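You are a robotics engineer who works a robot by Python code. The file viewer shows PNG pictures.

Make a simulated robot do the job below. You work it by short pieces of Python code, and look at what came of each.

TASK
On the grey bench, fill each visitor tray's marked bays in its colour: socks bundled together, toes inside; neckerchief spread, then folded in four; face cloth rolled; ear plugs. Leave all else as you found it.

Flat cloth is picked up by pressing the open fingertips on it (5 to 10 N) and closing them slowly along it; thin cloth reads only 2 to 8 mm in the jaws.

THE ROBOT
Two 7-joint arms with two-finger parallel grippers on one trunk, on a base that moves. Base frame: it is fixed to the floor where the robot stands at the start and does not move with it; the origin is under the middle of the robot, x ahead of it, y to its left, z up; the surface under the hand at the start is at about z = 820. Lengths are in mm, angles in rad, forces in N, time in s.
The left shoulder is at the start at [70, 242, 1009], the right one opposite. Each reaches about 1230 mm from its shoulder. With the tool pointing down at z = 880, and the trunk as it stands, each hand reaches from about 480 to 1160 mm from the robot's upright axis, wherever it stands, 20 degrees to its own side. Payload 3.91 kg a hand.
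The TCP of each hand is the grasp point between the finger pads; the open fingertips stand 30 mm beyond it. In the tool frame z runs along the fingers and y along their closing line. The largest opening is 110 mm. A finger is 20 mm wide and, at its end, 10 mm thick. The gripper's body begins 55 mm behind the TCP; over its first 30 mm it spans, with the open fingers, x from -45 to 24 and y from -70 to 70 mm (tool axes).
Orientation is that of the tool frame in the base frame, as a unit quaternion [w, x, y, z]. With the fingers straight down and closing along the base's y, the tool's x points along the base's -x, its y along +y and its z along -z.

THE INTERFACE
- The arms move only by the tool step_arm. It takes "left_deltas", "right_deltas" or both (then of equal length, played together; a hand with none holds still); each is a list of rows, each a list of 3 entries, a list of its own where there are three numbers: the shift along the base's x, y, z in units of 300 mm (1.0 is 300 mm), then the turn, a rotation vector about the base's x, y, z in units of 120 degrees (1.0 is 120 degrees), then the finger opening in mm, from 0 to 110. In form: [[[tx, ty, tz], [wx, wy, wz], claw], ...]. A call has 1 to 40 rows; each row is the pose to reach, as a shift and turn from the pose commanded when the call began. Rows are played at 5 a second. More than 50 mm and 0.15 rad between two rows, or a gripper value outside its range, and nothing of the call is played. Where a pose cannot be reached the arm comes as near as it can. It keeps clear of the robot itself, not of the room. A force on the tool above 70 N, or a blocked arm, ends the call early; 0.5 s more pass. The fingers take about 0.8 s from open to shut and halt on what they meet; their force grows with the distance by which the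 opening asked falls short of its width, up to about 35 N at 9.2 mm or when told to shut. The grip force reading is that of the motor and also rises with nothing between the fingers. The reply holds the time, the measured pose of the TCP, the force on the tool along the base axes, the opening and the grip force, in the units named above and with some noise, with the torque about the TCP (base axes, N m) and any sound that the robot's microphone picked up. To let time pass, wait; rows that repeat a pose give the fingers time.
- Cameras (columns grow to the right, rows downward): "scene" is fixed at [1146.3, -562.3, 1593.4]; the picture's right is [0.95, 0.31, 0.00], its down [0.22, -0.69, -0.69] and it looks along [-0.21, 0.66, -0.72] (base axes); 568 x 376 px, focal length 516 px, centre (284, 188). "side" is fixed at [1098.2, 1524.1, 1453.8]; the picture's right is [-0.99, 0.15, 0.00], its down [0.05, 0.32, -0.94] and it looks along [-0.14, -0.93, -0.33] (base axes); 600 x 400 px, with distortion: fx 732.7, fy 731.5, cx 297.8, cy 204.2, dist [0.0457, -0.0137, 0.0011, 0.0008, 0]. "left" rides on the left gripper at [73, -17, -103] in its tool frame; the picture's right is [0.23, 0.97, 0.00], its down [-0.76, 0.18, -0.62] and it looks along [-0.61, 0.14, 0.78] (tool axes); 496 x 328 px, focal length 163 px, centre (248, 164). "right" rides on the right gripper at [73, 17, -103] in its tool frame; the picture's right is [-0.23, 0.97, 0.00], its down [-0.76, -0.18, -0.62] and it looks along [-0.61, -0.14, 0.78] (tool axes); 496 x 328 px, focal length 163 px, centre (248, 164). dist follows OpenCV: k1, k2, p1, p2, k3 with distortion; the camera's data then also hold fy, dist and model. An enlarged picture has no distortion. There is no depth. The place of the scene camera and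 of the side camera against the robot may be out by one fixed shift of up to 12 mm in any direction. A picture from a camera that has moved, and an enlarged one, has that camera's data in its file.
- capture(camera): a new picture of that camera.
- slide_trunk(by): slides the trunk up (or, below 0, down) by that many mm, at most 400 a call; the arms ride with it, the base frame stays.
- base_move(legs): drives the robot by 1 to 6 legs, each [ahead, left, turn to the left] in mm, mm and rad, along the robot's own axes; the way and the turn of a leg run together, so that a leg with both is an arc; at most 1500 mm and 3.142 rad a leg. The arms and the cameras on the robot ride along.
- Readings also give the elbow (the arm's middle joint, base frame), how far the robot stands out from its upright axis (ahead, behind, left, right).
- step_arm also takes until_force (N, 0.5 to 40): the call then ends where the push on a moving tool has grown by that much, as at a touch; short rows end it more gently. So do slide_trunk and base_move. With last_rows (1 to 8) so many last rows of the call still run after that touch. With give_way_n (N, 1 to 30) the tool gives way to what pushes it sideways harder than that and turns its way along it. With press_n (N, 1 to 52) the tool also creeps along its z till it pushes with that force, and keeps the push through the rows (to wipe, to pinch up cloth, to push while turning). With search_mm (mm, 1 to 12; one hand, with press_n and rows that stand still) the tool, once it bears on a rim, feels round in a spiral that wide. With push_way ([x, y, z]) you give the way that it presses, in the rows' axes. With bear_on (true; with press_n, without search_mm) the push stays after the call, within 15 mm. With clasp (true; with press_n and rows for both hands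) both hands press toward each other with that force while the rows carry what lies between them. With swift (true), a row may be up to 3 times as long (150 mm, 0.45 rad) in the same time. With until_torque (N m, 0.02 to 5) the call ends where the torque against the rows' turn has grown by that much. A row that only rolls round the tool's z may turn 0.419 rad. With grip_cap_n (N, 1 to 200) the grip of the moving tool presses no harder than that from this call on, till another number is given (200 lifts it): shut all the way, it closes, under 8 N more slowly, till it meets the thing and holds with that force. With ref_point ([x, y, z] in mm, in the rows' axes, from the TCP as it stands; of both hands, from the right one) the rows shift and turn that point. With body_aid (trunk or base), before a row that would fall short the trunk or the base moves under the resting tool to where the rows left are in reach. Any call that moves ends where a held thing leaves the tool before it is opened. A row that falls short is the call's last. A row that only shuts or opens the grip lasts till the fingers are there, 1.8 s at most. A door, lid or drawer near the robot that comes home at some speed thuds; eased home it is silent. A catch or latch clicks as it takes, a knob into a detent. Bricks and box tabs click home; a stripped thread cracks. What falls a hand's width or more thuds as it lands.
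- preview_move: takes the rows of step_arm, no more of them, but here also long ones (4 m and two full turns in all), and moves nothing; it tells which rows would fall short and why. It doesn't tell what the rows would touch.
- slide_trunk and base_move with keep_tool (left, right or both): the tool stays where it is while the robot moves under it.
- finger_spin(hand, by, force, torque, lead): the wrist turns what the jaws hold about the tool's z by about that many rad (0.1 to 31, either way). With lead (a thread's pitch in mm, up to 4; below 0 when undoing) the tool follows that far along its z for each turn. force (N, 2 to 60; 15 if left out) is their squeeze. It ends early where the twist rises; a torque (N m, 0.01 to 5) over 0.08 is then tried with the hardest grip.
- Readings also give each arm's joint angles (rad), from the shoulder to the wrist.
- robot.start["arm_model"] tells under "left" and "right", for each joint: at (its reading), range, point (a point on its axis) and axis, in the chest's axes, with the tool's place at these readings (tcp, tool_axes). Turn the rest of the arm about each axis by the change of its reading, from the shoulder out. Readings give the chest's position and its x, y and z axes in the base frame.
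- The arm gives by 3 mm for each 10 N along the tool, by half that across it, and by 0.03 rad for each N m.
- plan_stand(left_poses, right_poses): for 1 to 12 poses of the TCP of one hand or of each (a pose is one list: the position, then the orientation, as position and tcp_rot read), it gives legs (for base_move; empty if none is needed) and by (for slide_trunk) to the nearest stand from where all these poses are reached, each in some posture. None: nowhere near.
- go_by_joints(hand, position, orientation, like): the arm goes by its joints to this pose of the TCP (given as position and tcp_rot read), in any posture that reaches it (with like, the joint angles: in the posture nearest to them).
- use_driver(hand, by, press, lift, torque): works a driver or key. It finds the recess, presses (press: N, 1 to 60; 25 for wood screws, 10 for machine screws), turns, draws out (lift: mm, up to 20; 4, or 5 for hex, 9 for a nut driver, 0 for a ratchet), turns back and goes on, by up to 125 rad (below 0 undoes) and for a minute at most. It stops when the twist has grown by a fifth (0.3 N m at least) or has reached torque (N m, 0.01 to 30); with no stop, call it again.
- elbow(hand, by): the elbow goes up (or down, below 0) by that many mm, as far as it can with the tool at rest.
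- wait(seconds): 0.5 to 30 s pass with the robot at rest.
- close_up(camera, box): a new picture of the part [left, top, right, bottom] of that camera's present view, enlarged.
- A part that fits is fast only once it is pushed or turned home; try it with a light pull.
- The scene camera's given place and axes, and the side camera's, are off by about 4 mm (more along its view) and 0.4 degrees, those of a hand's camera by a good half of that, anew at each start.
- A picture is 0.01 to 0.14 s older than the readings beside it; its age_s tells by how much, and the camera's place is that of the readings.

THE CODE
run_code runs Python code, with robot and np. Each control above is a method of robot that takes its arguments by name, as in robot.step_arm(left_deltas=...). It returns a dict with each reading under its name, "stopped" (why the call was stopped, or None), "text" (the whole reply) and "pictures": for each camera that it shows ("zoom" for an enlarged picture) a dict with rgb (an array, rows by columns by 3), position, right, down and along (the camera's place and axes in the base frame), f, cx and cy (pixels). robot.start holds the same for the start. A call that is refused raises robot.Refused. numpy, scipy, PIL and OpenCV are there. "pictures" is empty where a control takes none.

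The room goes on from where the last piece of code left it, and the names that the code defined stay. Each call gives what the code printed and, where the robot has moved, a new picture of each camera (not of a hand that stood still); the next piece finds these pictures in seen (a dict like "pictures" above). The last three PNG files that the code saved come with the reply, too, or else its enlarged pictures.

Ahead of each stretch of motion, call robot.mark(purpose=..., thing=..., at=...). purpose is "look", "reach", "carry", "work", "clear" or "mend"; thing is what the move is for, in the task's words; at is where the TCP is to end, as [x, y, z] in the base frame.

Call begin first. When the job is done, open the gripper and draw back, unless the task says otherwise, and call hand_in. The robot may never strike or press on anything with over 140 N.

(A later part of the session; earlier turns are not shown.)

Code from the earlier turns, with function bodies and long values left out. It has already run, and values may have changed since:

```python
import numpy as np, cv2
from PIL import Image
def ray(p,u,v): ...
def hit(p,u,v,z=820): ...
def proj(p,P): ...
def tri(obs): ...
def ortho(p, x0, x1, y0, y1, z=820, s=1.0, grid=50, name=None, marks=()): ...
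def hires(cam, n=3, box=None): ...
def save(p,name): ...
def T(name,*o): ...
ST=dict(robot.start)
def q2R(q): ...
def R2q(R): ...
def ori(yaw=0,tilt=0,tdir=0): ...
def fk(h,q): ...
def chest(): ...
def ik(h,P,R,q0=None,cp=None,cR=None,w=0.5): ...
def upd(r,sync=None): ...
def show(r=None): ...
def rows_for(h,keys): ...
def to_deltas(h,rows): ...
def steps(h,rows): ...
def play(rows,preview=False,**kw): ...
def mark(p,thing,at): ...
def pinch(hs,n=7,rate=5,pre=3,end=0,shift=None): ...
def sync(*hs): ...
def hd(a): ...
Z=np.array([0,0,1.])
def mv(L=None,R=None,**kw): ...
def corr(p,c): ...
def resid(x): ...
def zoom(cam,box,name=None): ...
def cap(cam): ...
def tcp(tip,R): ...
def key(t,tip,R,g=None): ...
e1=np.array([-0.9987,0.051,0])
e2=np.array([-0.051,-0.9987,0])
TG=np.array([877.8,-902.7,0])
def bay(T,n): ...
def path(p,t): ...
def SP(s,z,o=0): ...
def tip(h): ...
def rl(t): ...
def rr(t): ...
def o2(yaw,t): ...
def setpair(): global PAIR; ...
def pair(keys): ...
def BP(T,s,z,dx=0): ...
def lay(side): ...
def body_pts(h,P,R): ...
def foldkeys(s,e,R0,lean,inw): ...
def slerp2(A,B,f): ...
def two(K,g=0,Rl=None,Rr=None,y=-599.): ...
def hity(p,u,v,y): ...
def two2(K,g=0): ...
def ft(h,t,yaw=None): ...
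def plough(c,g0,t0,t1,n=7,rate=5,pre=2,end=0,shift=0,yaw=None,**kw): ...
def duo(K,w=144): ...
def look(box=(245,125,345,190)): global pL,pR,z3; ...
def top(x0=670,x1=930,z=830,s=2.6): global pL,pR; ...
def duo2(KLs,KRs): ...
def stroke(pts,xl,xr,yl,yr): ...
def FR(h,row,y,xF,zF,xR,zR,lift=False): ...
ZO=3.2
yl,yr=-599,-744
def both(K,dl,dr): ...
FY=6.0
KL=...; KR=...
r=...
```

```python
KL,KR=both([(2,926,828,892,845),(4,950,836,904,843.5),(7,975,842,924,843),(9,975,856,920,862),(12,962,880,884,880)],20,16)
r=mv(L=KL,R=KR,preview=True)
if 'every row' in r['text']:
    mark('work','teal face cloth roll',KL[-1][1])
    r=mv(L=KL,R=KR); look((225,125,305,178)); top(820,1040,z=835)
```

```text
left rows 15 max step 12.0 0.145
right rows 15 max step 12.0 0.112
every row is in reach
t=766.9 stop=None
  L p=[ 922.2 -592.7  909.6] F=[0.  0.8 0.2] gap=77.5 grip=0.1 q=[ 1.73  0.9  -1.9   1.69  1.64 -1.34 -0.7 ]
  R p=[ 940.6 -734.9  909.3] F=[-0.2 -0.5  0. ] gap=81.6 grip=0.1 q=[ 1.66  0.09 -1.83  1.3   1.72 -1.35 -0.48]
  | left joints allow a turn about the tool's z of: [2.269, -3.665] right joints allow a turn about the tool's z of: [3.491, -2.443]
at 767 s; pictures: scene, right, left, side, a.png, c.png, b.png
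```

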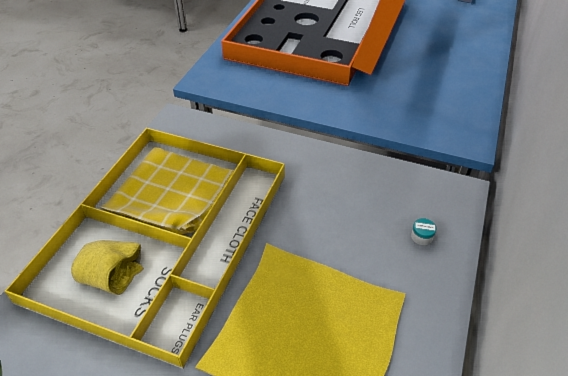

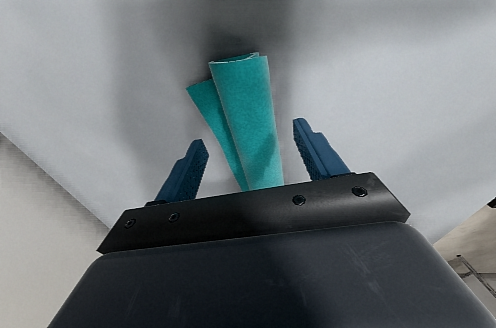

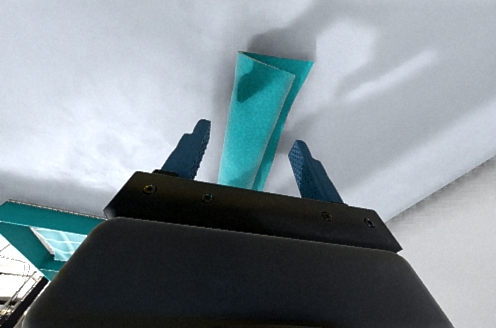

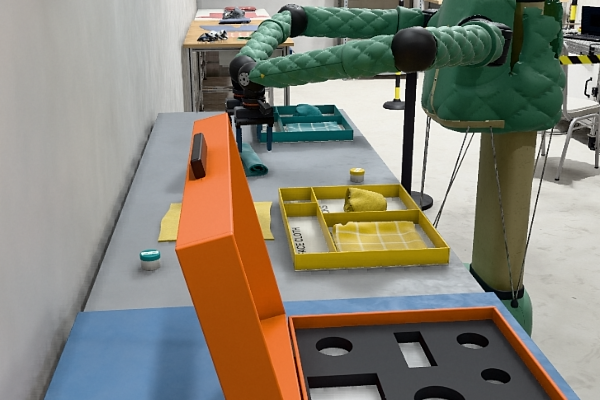

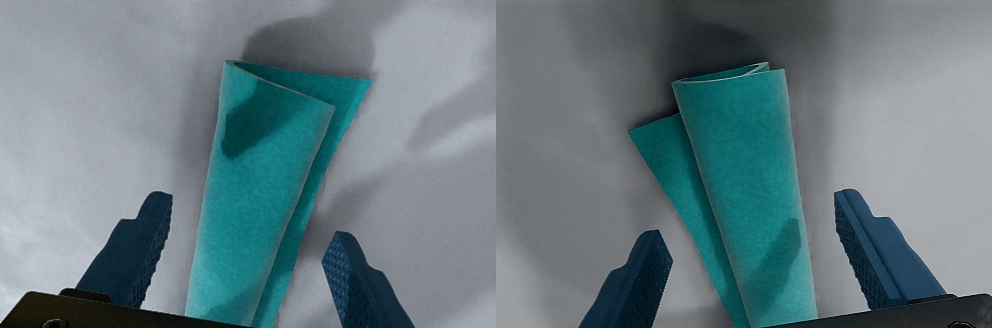

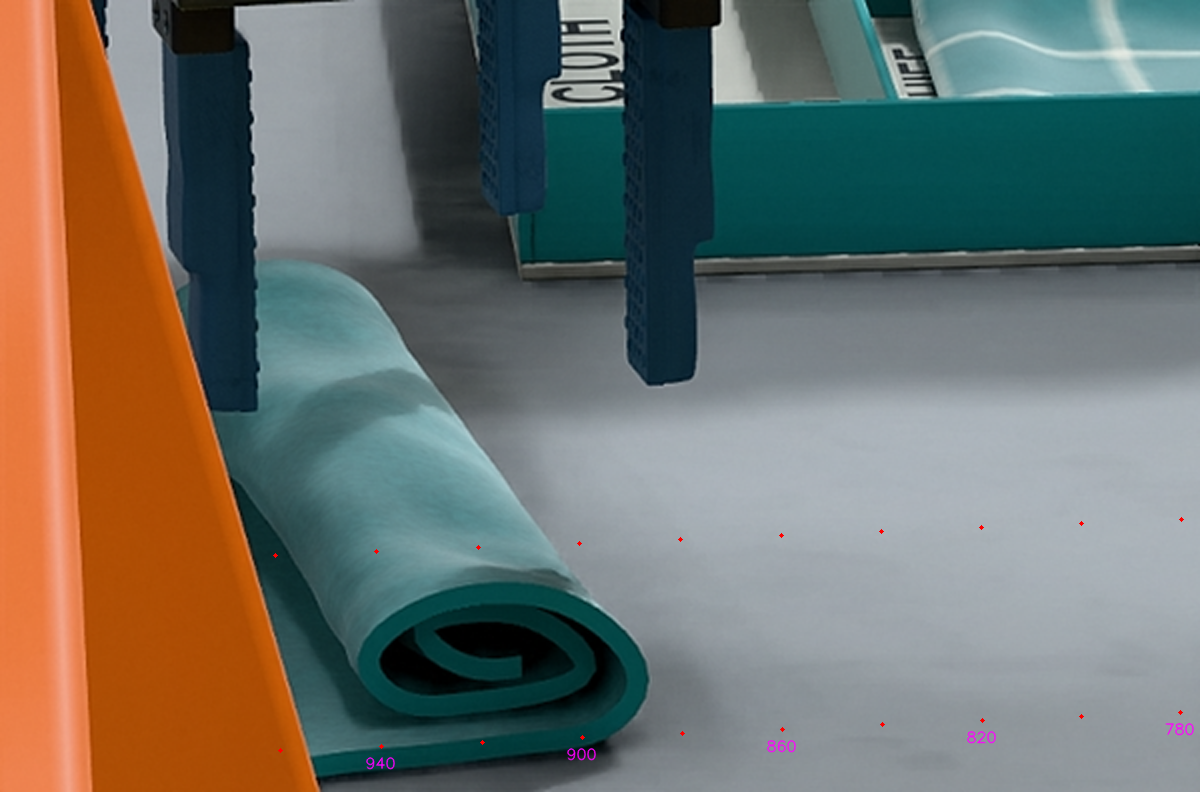

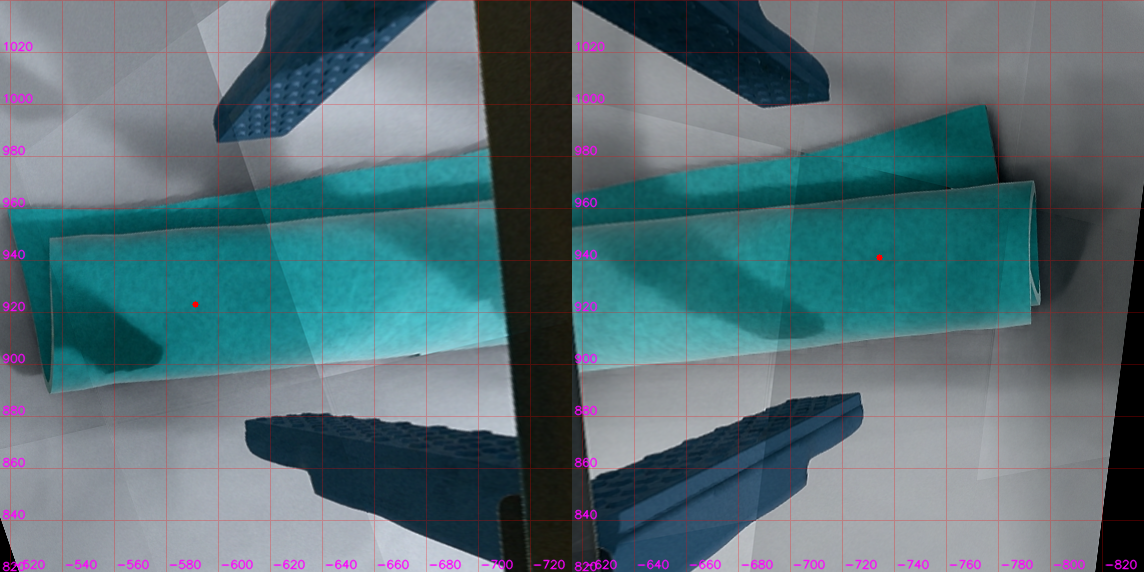

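```python
FY=6.0; ZO=3.0
def RG(h,row,y,xR,zR,t,g):
    """keyframe from the near pad's edge, tilt and gap"""
    a=np.radians(t); xc=xR+g/2*np.cos(a)
    return key(row,[xc,y,zR-g/2*np.sin(a)+ZO],ft(h,t),g)
yl,yr=-590,-734
K=[(4,872,846,-20,74),(7,884,828,-28,70),(8,887,825,-28,68),(12,896,825,-28,44),(16,903,826,-28,22),(18,904,827,-28,16),(19,904,827,-28,16)]
KL=[RG('left',t,yl,x,z,tl,g) for t,x,z,tl,g in K]; KR=[RG('right',t,yr,x+15.5,z,tl,g) for t,x,z,tl,g in K]
r=mv(L=KL,R=KR,preview=True)
if 'every row' in r['text']:
    mark('reach','teal face cloth roll',KL[-1][1])
    r=mv(L=KL,R=KR); look((225,125,305,178))
```

```text
left rows 19 max step 11.9 0.116
right rows 19 max step 12.6 0.116
every row is in reach
t=771.3 stop=None
  L p=[ 896.3 -592.7  857.8] F=[ 0.5 -0.2  2.5] gap=16.6 grip=2.9 q=[ 1.67  1.01 -1.96  1.95  1.   -1.04 -0.33]
  R p=[ 912.1 -736.   856.9] F=[0.4 0.9 2.9] gap=17.0 grip=3.6 q=[ 1.71  0.12 -2.    1.6   1.16 -1.1  -0.  ]
  | left joints allow a turn about the tool's z of: [2.793, -3.491] right joints allow a turn about the tool's z of: [4.014, -2.967]
at 771 s; pictures: scene, right, left, side, a.png, c.png
```

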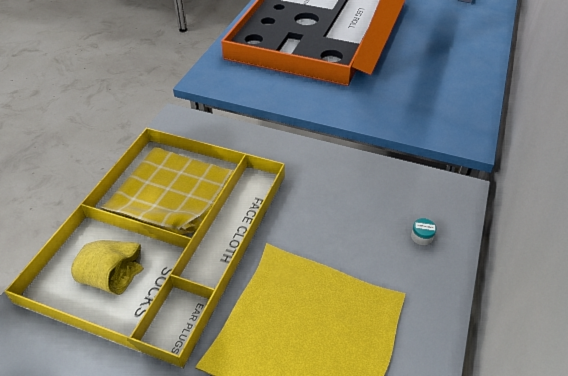

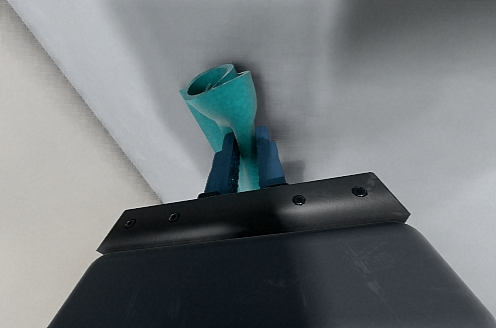

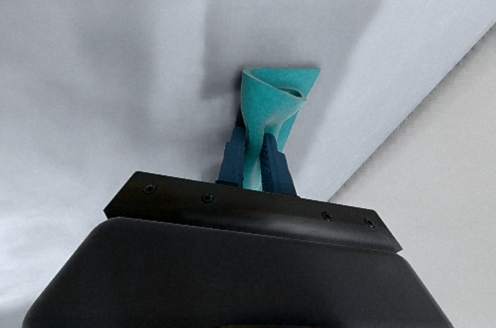

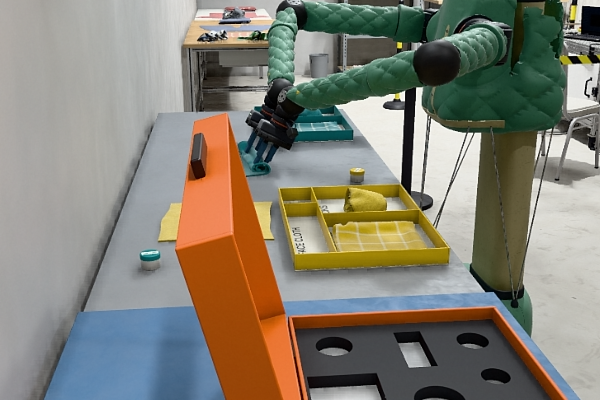

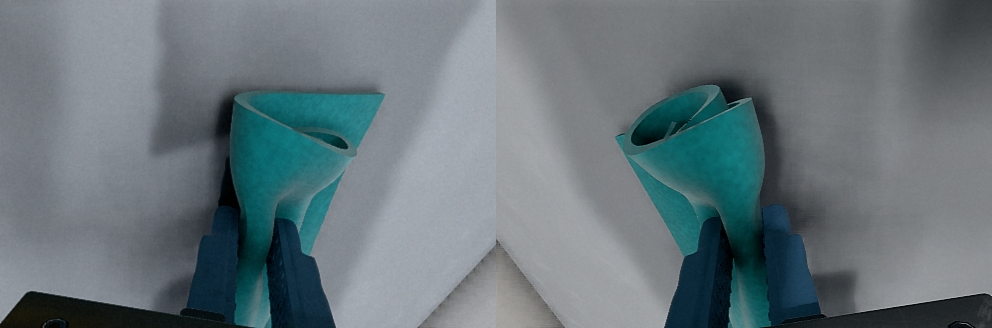

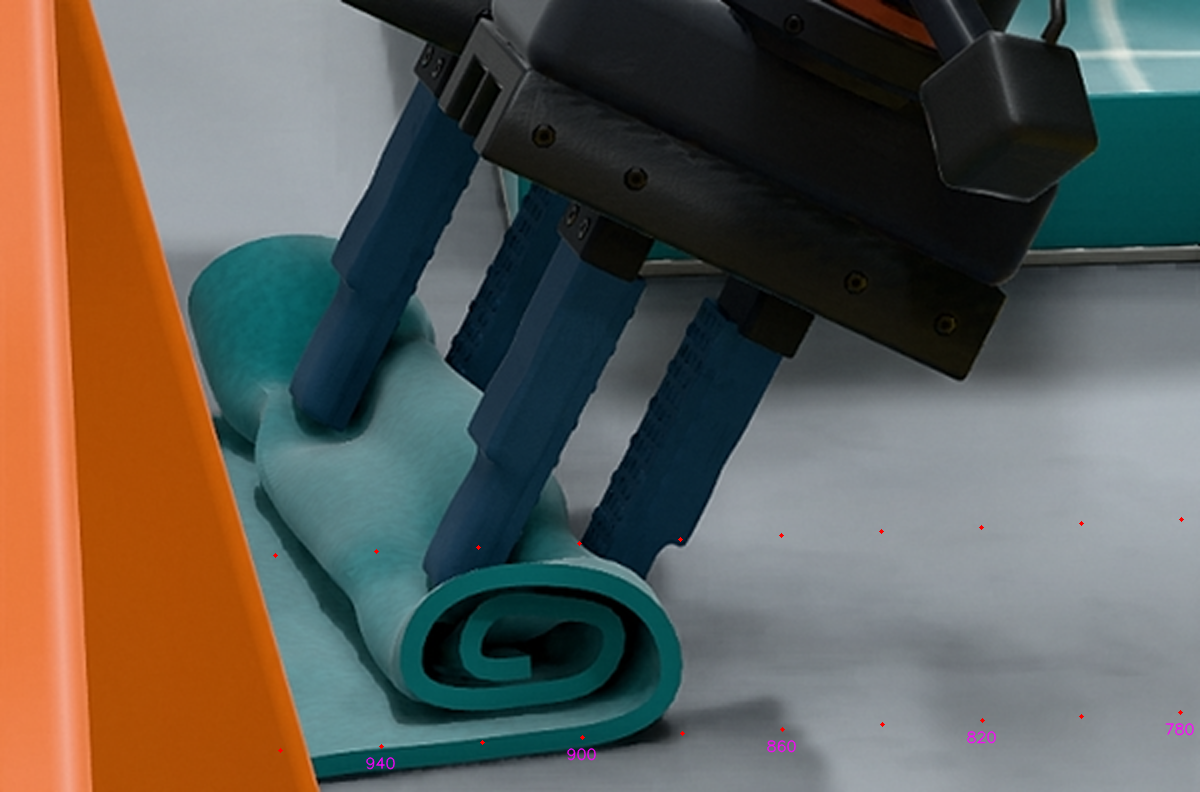

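```python
def FB(T,row,d,z,t,g,s=165):
    p=T+e1*(2.5+d)+e2*s
    return (row,p[0],p[1],z,t,g,-2.9)
c=(tip('left')+tip('right'))/2; print(c,np.linalg.norm(tip('left')-tip('right')))
K=[(1,c[0],c[1],c[2]+1,-28,13,6.1),(4,c[0]+2,c[1]-2,c[2]+25,-27,13,6.1),(9,c[0],-730,935,-22,13,4),(14,905,-880,965,-17,13,0),(19,888,-1030,962,-15,13,-2.9),FB(TG,22,-15,950,-15,13)]
KL,KR=duo(K,w=144.8)
r=mv(L=KL,R=KR,preview=True)
if 'every row' in r['text']:
    mark('carry','teal face cloth roll',bay(TG,'face')*[1,1,0]+Z*872)
    r=mv(L=KL,R=KR); look((225,85,305,150))
    pL=hires('left',3); pR=hires('right',3)
    wl=[TG+e1*a+e2*b+Z*861 for a in(0,86) for b in(0,321)]
    a=ortho(pL,740,940,-1250,-870,z=861,s=2.5,grid=20,marks=wl); b=ortho(pR,740,940,-1250,-870,z=861,s=2.5,grid=20,marks=wl)
    Image.fromarray(np.vstack([a,b])).save('b.png')
```

```text
[ 918.81 -662.    833.76] 144.83179899455783
left rows 22 max step 34.1 0.024
right rows 22 max step 34.2 0.024
every row is in reach
t=776.9 stop=None
  L p=[ 877.5 -996.7  975.9] F=[ 0.3  0.2 -0.5] gap=13.4 grip=3.2 q=[ 1.77  0.38 -1.82  1.78  1.44 -1.3  -0.19]
  R p=[  870.3 -1140.3   975.5] F=[-0.3 -0.1 -0.2] gap=14.4 grip=4.2 q=[ 1.9   0.83 -2.    1.98  1.45 -1.23 -0.36]
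  | left joints allow a turn about the tool's z of: [2.793, -3.491] right joints allow a turn about the tool's z of: [3.316, -2.618]
at 784 s; pictures: scene, right, left, side, a.png, c.png, b.png
```

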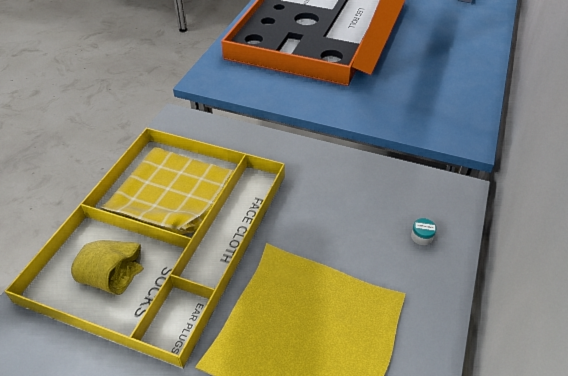

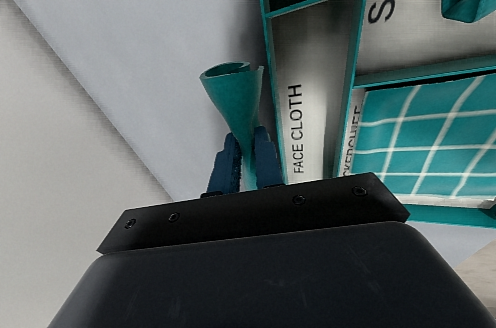

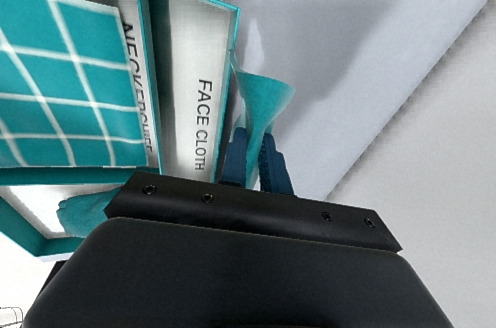

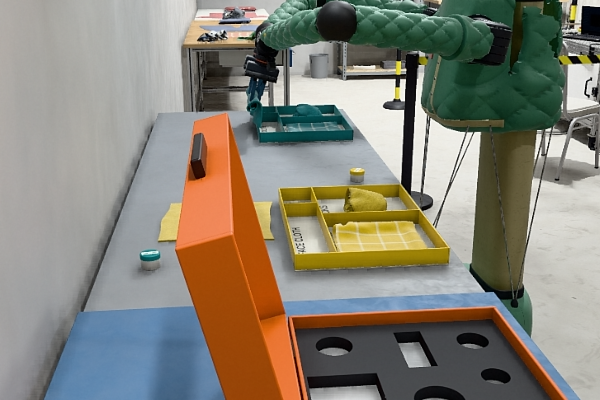

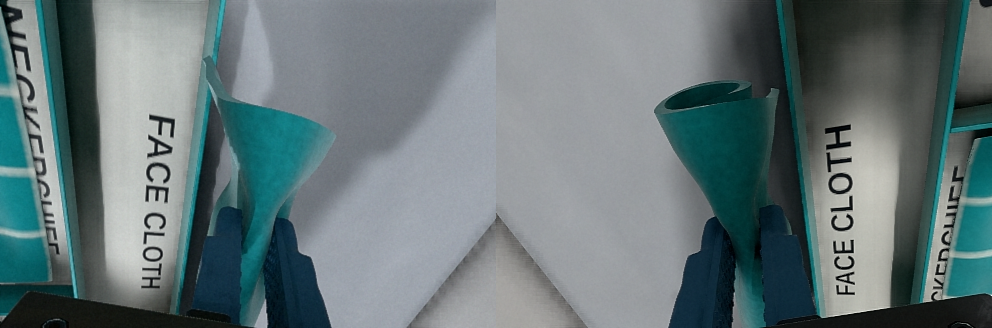

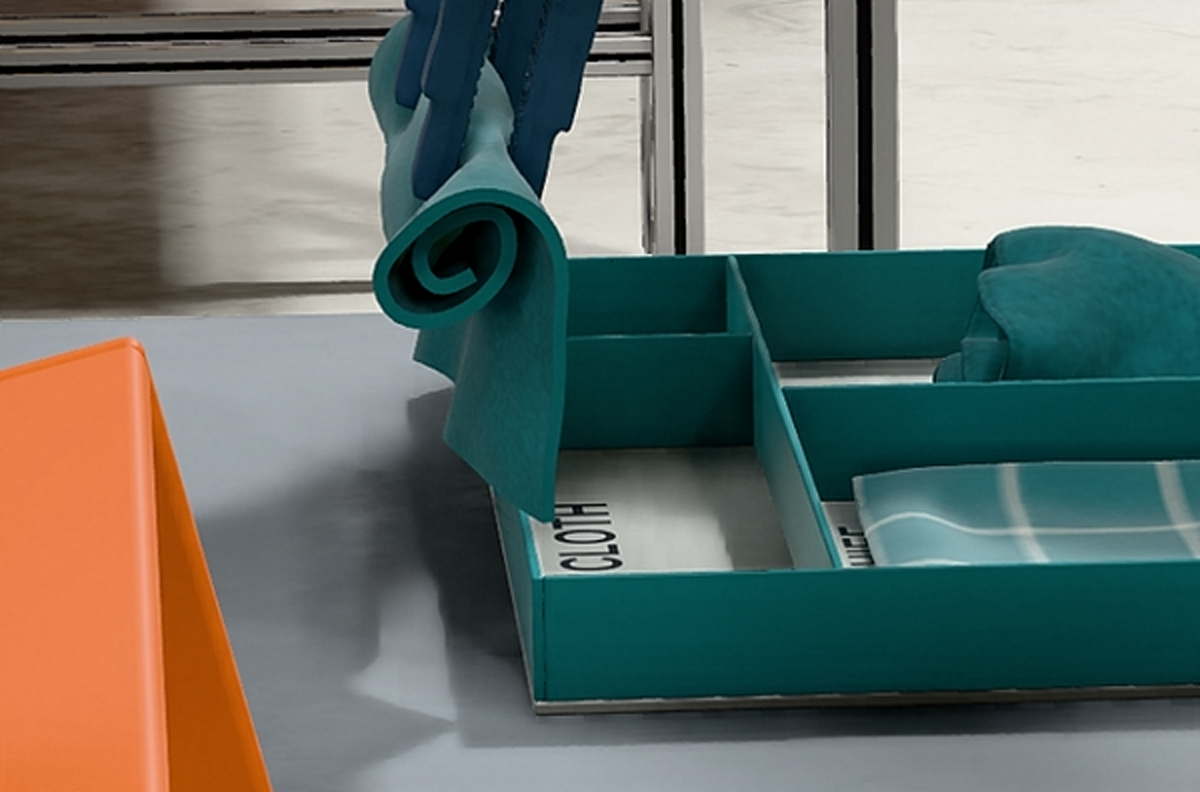

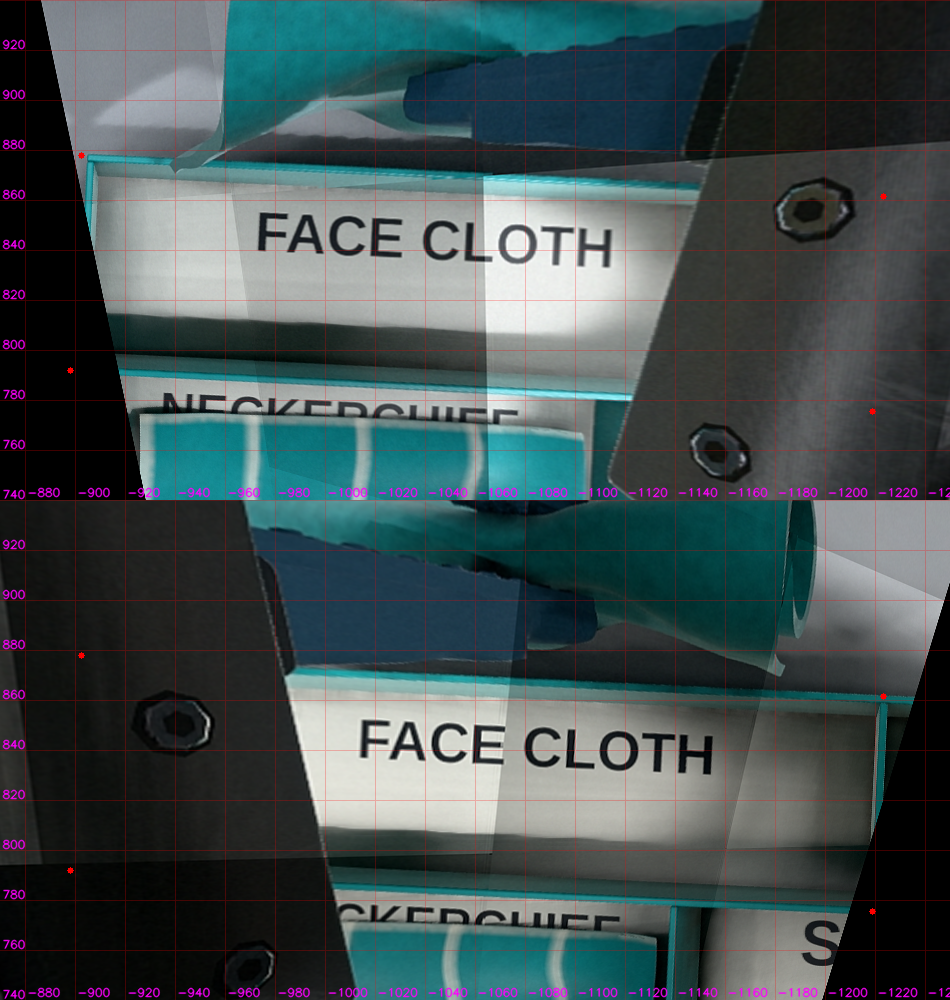

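```python
K=[FB(TG,*k,s=167) for k in[(3,-26,938,-15,13),(5,-24,920,-15,13),(8,0,905,-10,13),(11,22,894,-2,13),(14,34,880,5,13),(17,40,864,10,13),(20,41,853,12,13)]]
KL,KR=duo(K,w=144.8)
r=mv(L=KL,R=KR); look((240,90,310,145))
pL=hires('left',3); pR=hires('right',3)
Image.fromarray(np.hstack([pL['rgb'][:600,400:1100],pR['rgb'][:600,400:1100]])).save('b.png')
```

```text
t=788.4 stop=None
  L p=[ 834.5 -996.4  878.8] F=[0.2 0.1 0.7] gap=13.4 grip=3.3 q=[ 1.61  0.34 -1.8   1.65  1.78 -1.42 -0.37]
  R p=[  827.7 -1140.    878.2] F=[-0.3  0.4 -0.1] gap=14.2 grip=3.7 q=[ 1.77  0.78 -2.02  1.84  1.81 -1.34 -0.54]
  | left joints allow a turn about the tool's z of: [2.618, -3.491] right joints allow a turn about the tool's z of: [3.665, -2.443]
at 788 s; pictures: scene, right, left, side, a.png, c.png, b.png
```

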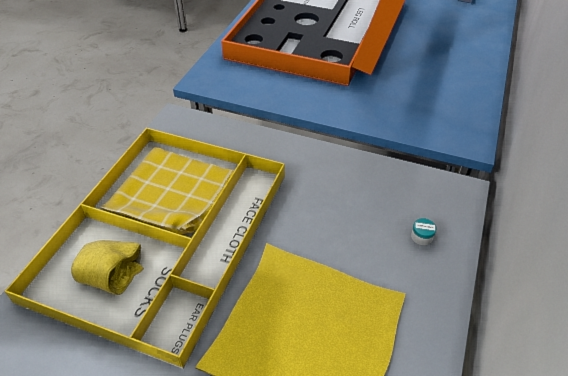

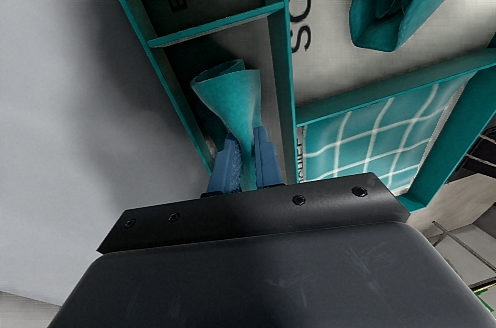

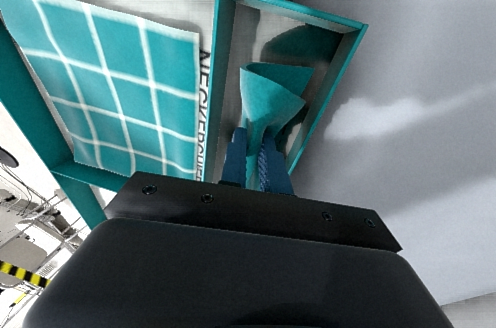

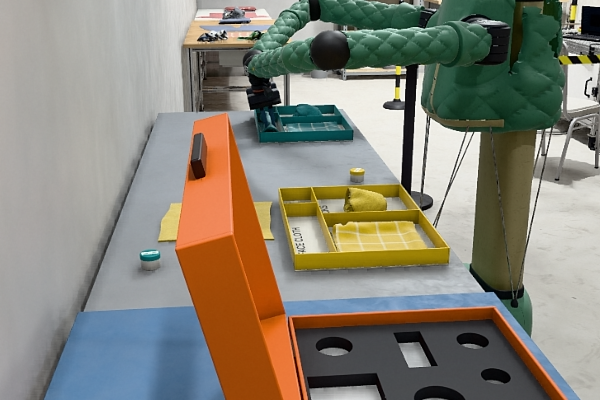

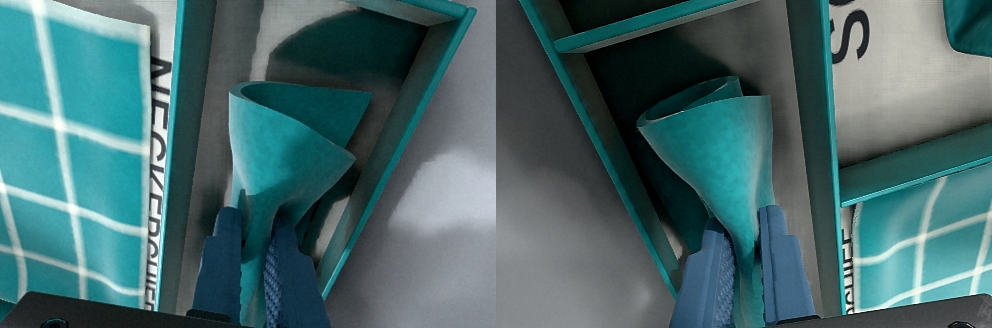

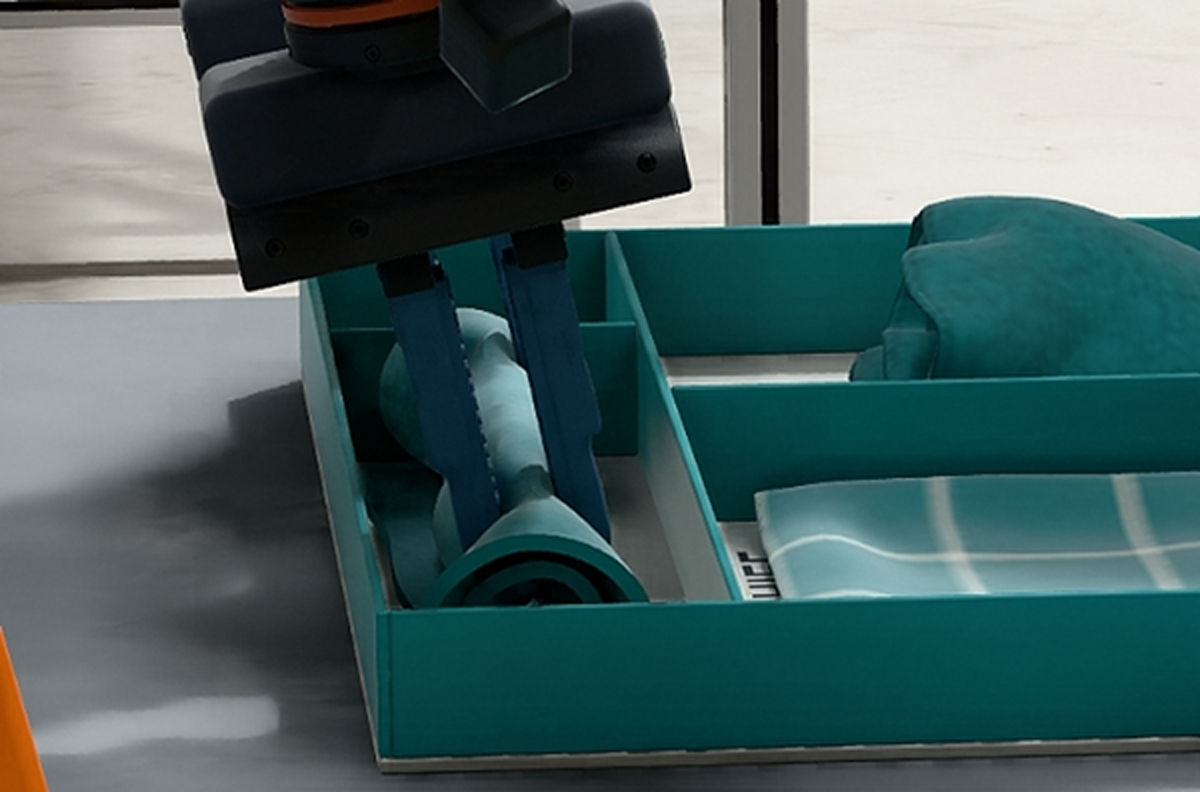

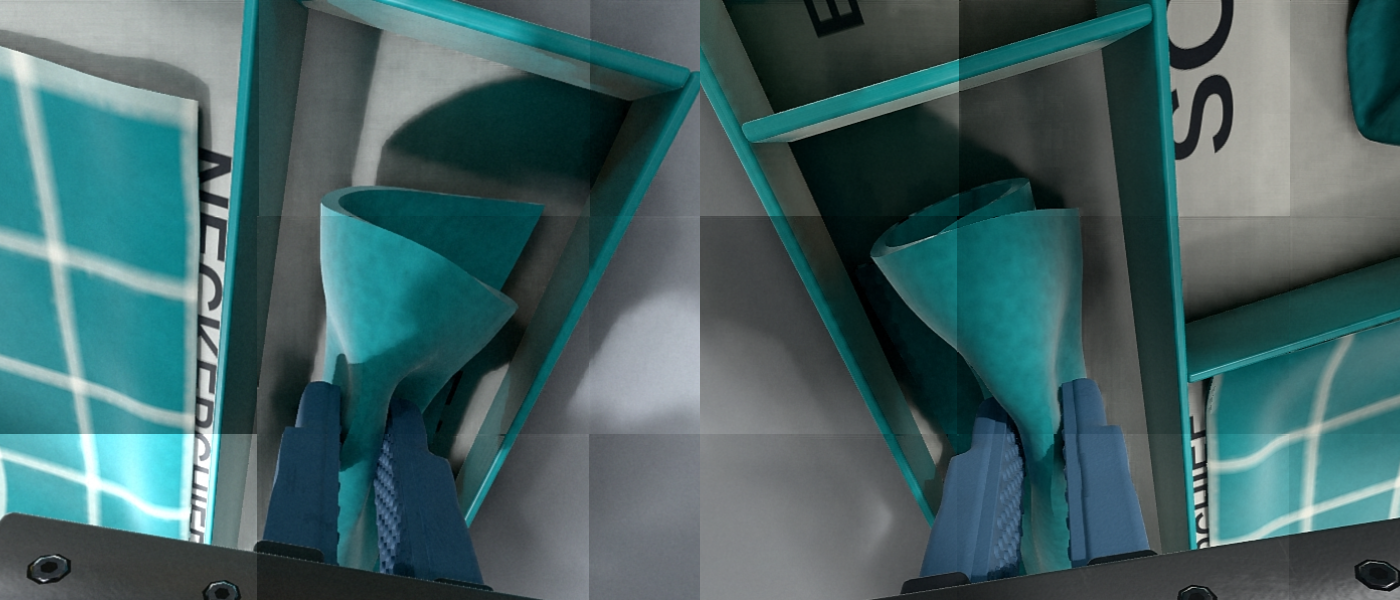

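```python
K=[FB(TG,*k,s=167) for k in[(1,39,850,13,15),(4,42,850,12,38),(5,42,854,11,42),(8,38,885,8,44),(11,34,925,3,50)]]
KL,KR=duo(K,w=144.8)
mark('clear','teal face cloth roll',KL[-1][1])
r=mv(L=KL,R=KR); look((240,90,310,145))
pL=hires('left',3); pR=hires('right',3)
a=ortho(pL,760,900,-1250,-870,z=840,s=3,grid=20); b=ortho(pR,760,900,-1250,-870,z=840,s=3,grid=20)
Image.fromarray(np.vstack([a,b])).save('b.png')
```

```text
t=791.1 stop=None
  L p=[ 838.2 -996.5  951.3] F=[0.6 0.7 0.1] gap=50.4 grip=0.0 q=[ 1.7   0.37 -1.78  1.73  1.72 -1.41 -0.3 ]
  R p=[  830.7 -1140.9   950.9] F=[-0.1 -0.4 -0.2] gap=50.2 grip=0.1 q=[ 1.87  0.82 -1.99  1.93  1.73 -1.34 -0.47]
  | left joints allow a turn about the tool's z of: [2.618, -3.665] right joints allow a turn about the tool's z of: [3.665, -2.443]
at 791 s; pictures: scene, right, left, side, a.png, c.png, b.png
```

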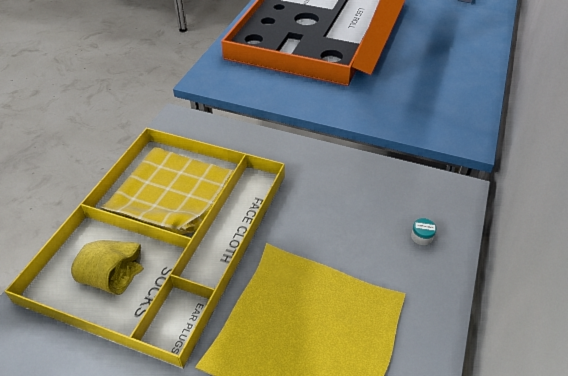

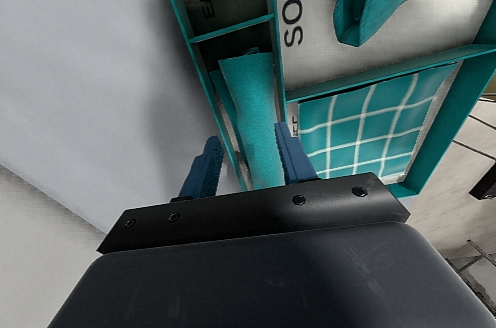

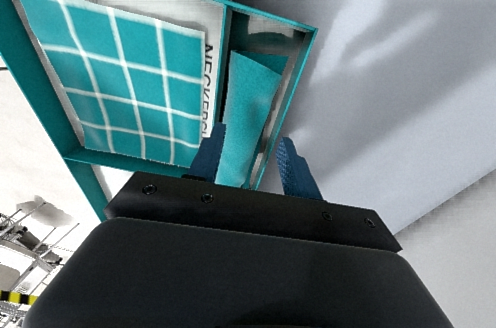

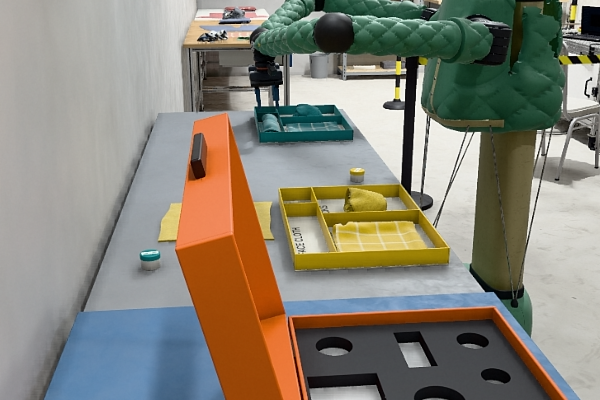

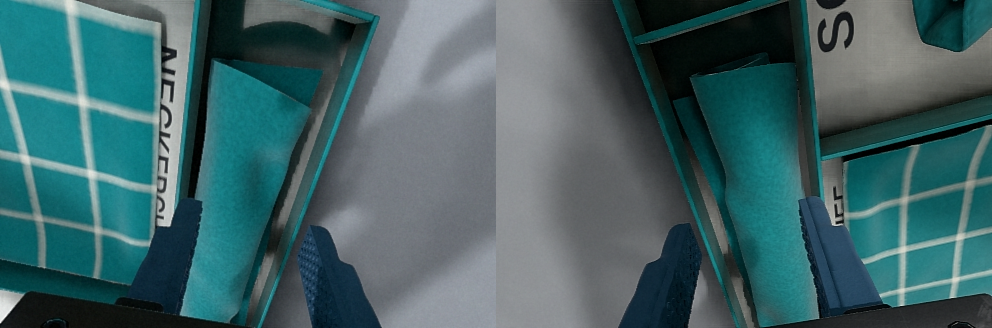

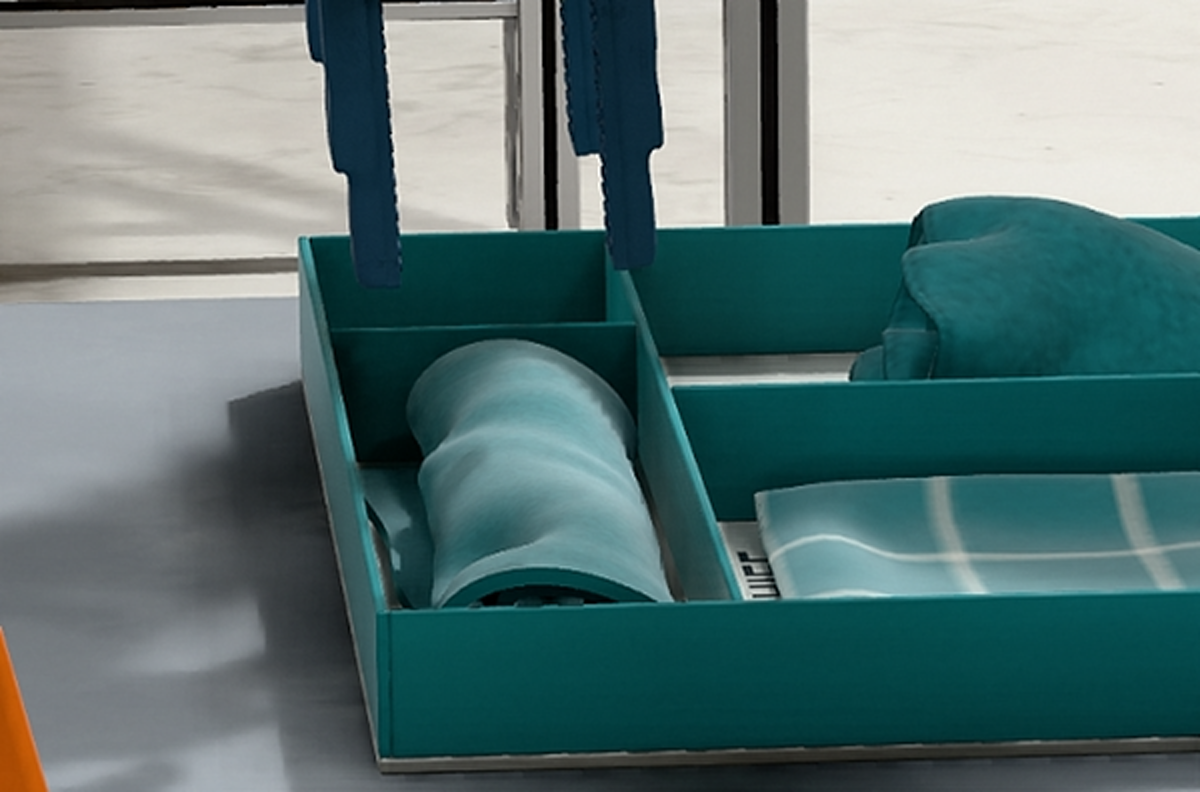

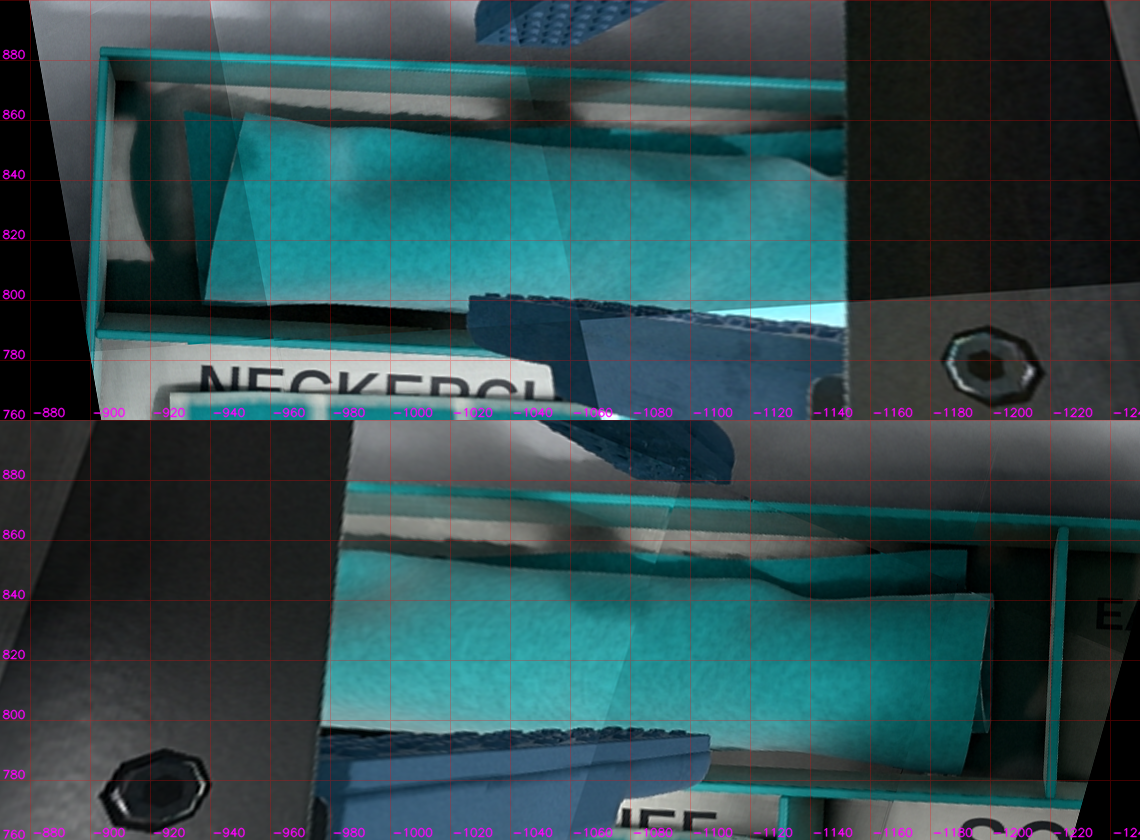

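```python
mark('reach','yellow face cloth',[1136,-171,895])
r=robot.base_move(legs=[[24,600,0]]); upd(r,['left','right']); show(r); print(ST['robot x, y, heading'])
FY=-5.2
c=(tip('left')+tip('right'))/2; print(c)
KL,KR=duo([(6,c[0]+140,c[1]+150,c[2]-8,0,46,-4),(11,1110,-195,885,0,42,-5),(14,1136,-171,865,0,40,-5.2)],w=144.5)
r=mv(L=KL,R=KR,preview=True)
if 'every row' in r['text']:
    r=mv(L=KL,R=KR)
    pL=hires('left',3); pR=hires('right',3)
    a=ortho(pL,1060,1240,-190,-10,z=824.5,s=3.3,grid=20,marks=[tip('left')]); b=ortho(pR,1060,1240,-340,-160,z=824.5,s=3.3,grid=20,marks=[tip('right')])
    Image.fromarray(np.hstack([a,b])).save('a.png')
```

```text
t=795.0 stop=None
  L p=[ 857.9 -394.7  951.5] F=[0.4 0.9 0.3] gap=50.4 grip=0.0 q=[ 1.7   0.37 -1.78  1.73  1.72 -1.41 -0.3 ]
  R p=[ 850.8 -539.   951.1] F=[-0.4 -0.1 -0.1] gap=50.2 grip=0.1 q=[ 1.87  0.82 -1.99  1.93  1.73 -1.34 -0.47]
[121.9, -332.4, 0.011]
[ 852.72 -466.87  921.34]
left rows 14 max step 44.7 0.013
right rows 14 max step 44.2 0.013
every row is in reach
t=798.3 stop=None
  L p=[1142.2  -97.8  895.2] F=[0.5 1.  0. ] gap=41.3 grip=0.0 q=[ 1.6   0.46 -1.79  1.03  1.7  -1.39 -1.11]
  R p=[1128.8 -241.8  895. ] F=[-0.1 -0.4 -0.2] gap=41.0 grip=0.0 q=[ 1.62  0.04 -1.89  0.84  1.81 -1.37 -0.71]
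  | left joints allow a turn about the tool's z of: [1.745, -4.189] right joints allow a turn about the tool's z of: [3.84, -2.269]
at 798 s; pictures: scene, right, left, side, a.png
```

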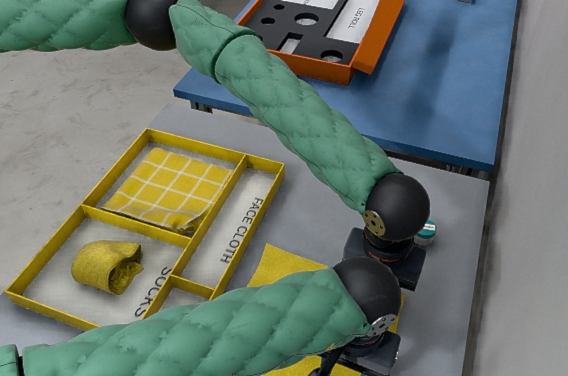

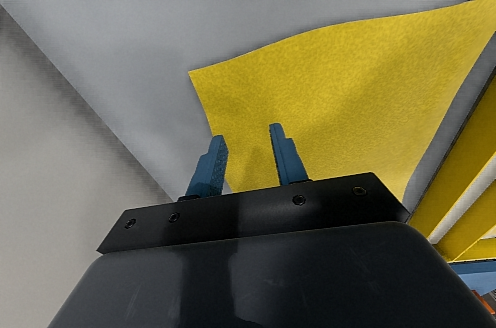

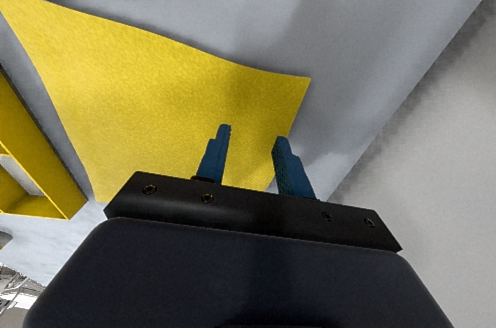

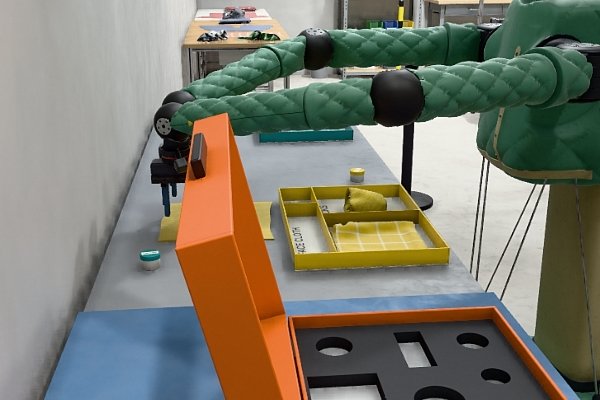

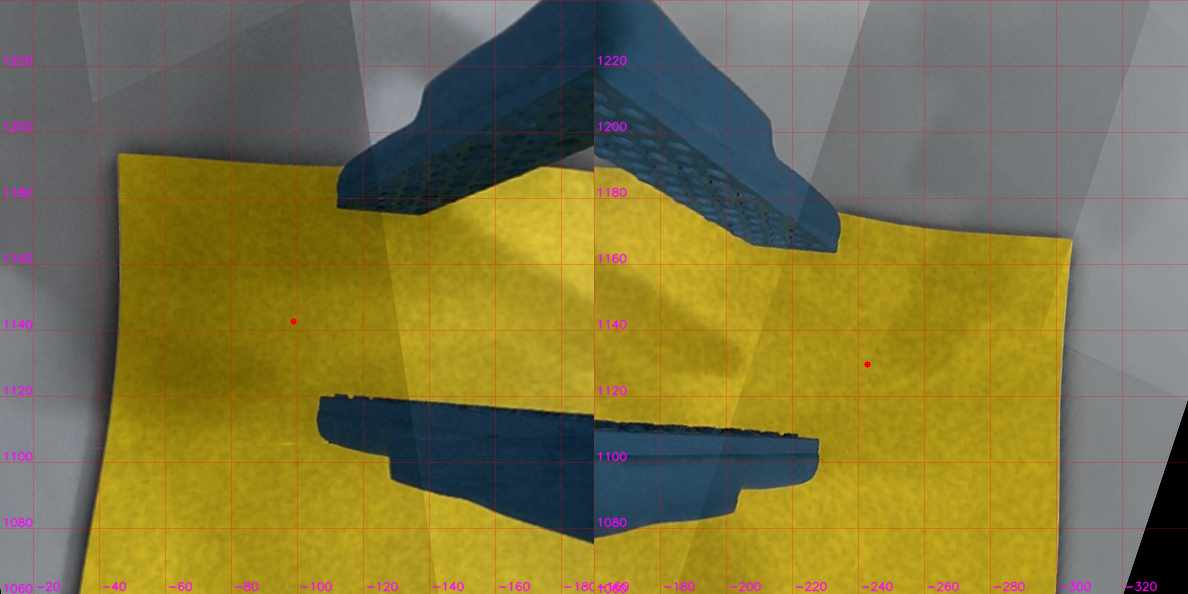

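```python
FY=-6.0
KL,KR=duo([(3,1137.3,-174,835,0,40),(5,1137.3,-174,825,0,40)],w=144.5)
mark('reach','yellow face cloth',KL[-1][1])
mv(L=KL,R=KR)
r=plough(['left','right'],40,0,0,n=8,rate=4,pre=3)
z1=zoom('left',[150,30,350,190]); z2=zoom('right',[146,30,346,190])
Image.fromarray(np.hstack([z1['rgb'],z2['rgb']])).save('a.png')
z3=zoom('side',[140,185,200,255]); Image.fromarray(cv2.resize(z3['rgb'],None,fx=2,fy=2,interpolation=cv2.INTER_CUBIC)).save('c.png')
```

```text
t=800.4 stop=None
  L p=[1145.3 -101.1  854.7] F=[0.1 0.5 2.2] gap=32.4 grip=0.5 q=[ 1.55  0.44 -1.78  1.    1.67 -1.36 -1.14]
  R p=[1129.9 -245.2  855.2] F=[-0.1  0.   0.3] gap=38.2 grip=0.2 q=[ 1.57  0.04 -1.88  0.82  1.78 -1.33 -0.7 ]
  | left joints allow a turn about the tool's z of: [1.745, -4.189] right joints allow a turn about the tool's z of: [3.84, -2.269]
t=814.1 stop=None
  L p=[1144.9 -101.2  853.8] F=[2.5 0.2 8.2] gap=6.5 grip=7.4 q=[ 1.54  0.45 -1.78  1.    1.66 -1.36 -1.14]
  R p=[1130.1 -245.1  853.2] F=[-0.2  0.2  8.3] gap=6.0 grip=6.8 q=[ 1.56  0.04 -1.87  0.81  1.77 -1.34 -0.71]
  | left joints allow a turn about the tool's z of: [1.745, -4.189] right joints allow a turn about the tool's z of: [3.84, -2.269]
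at 814 s; pictures: scene, right, left, side, a.png, c.png
```

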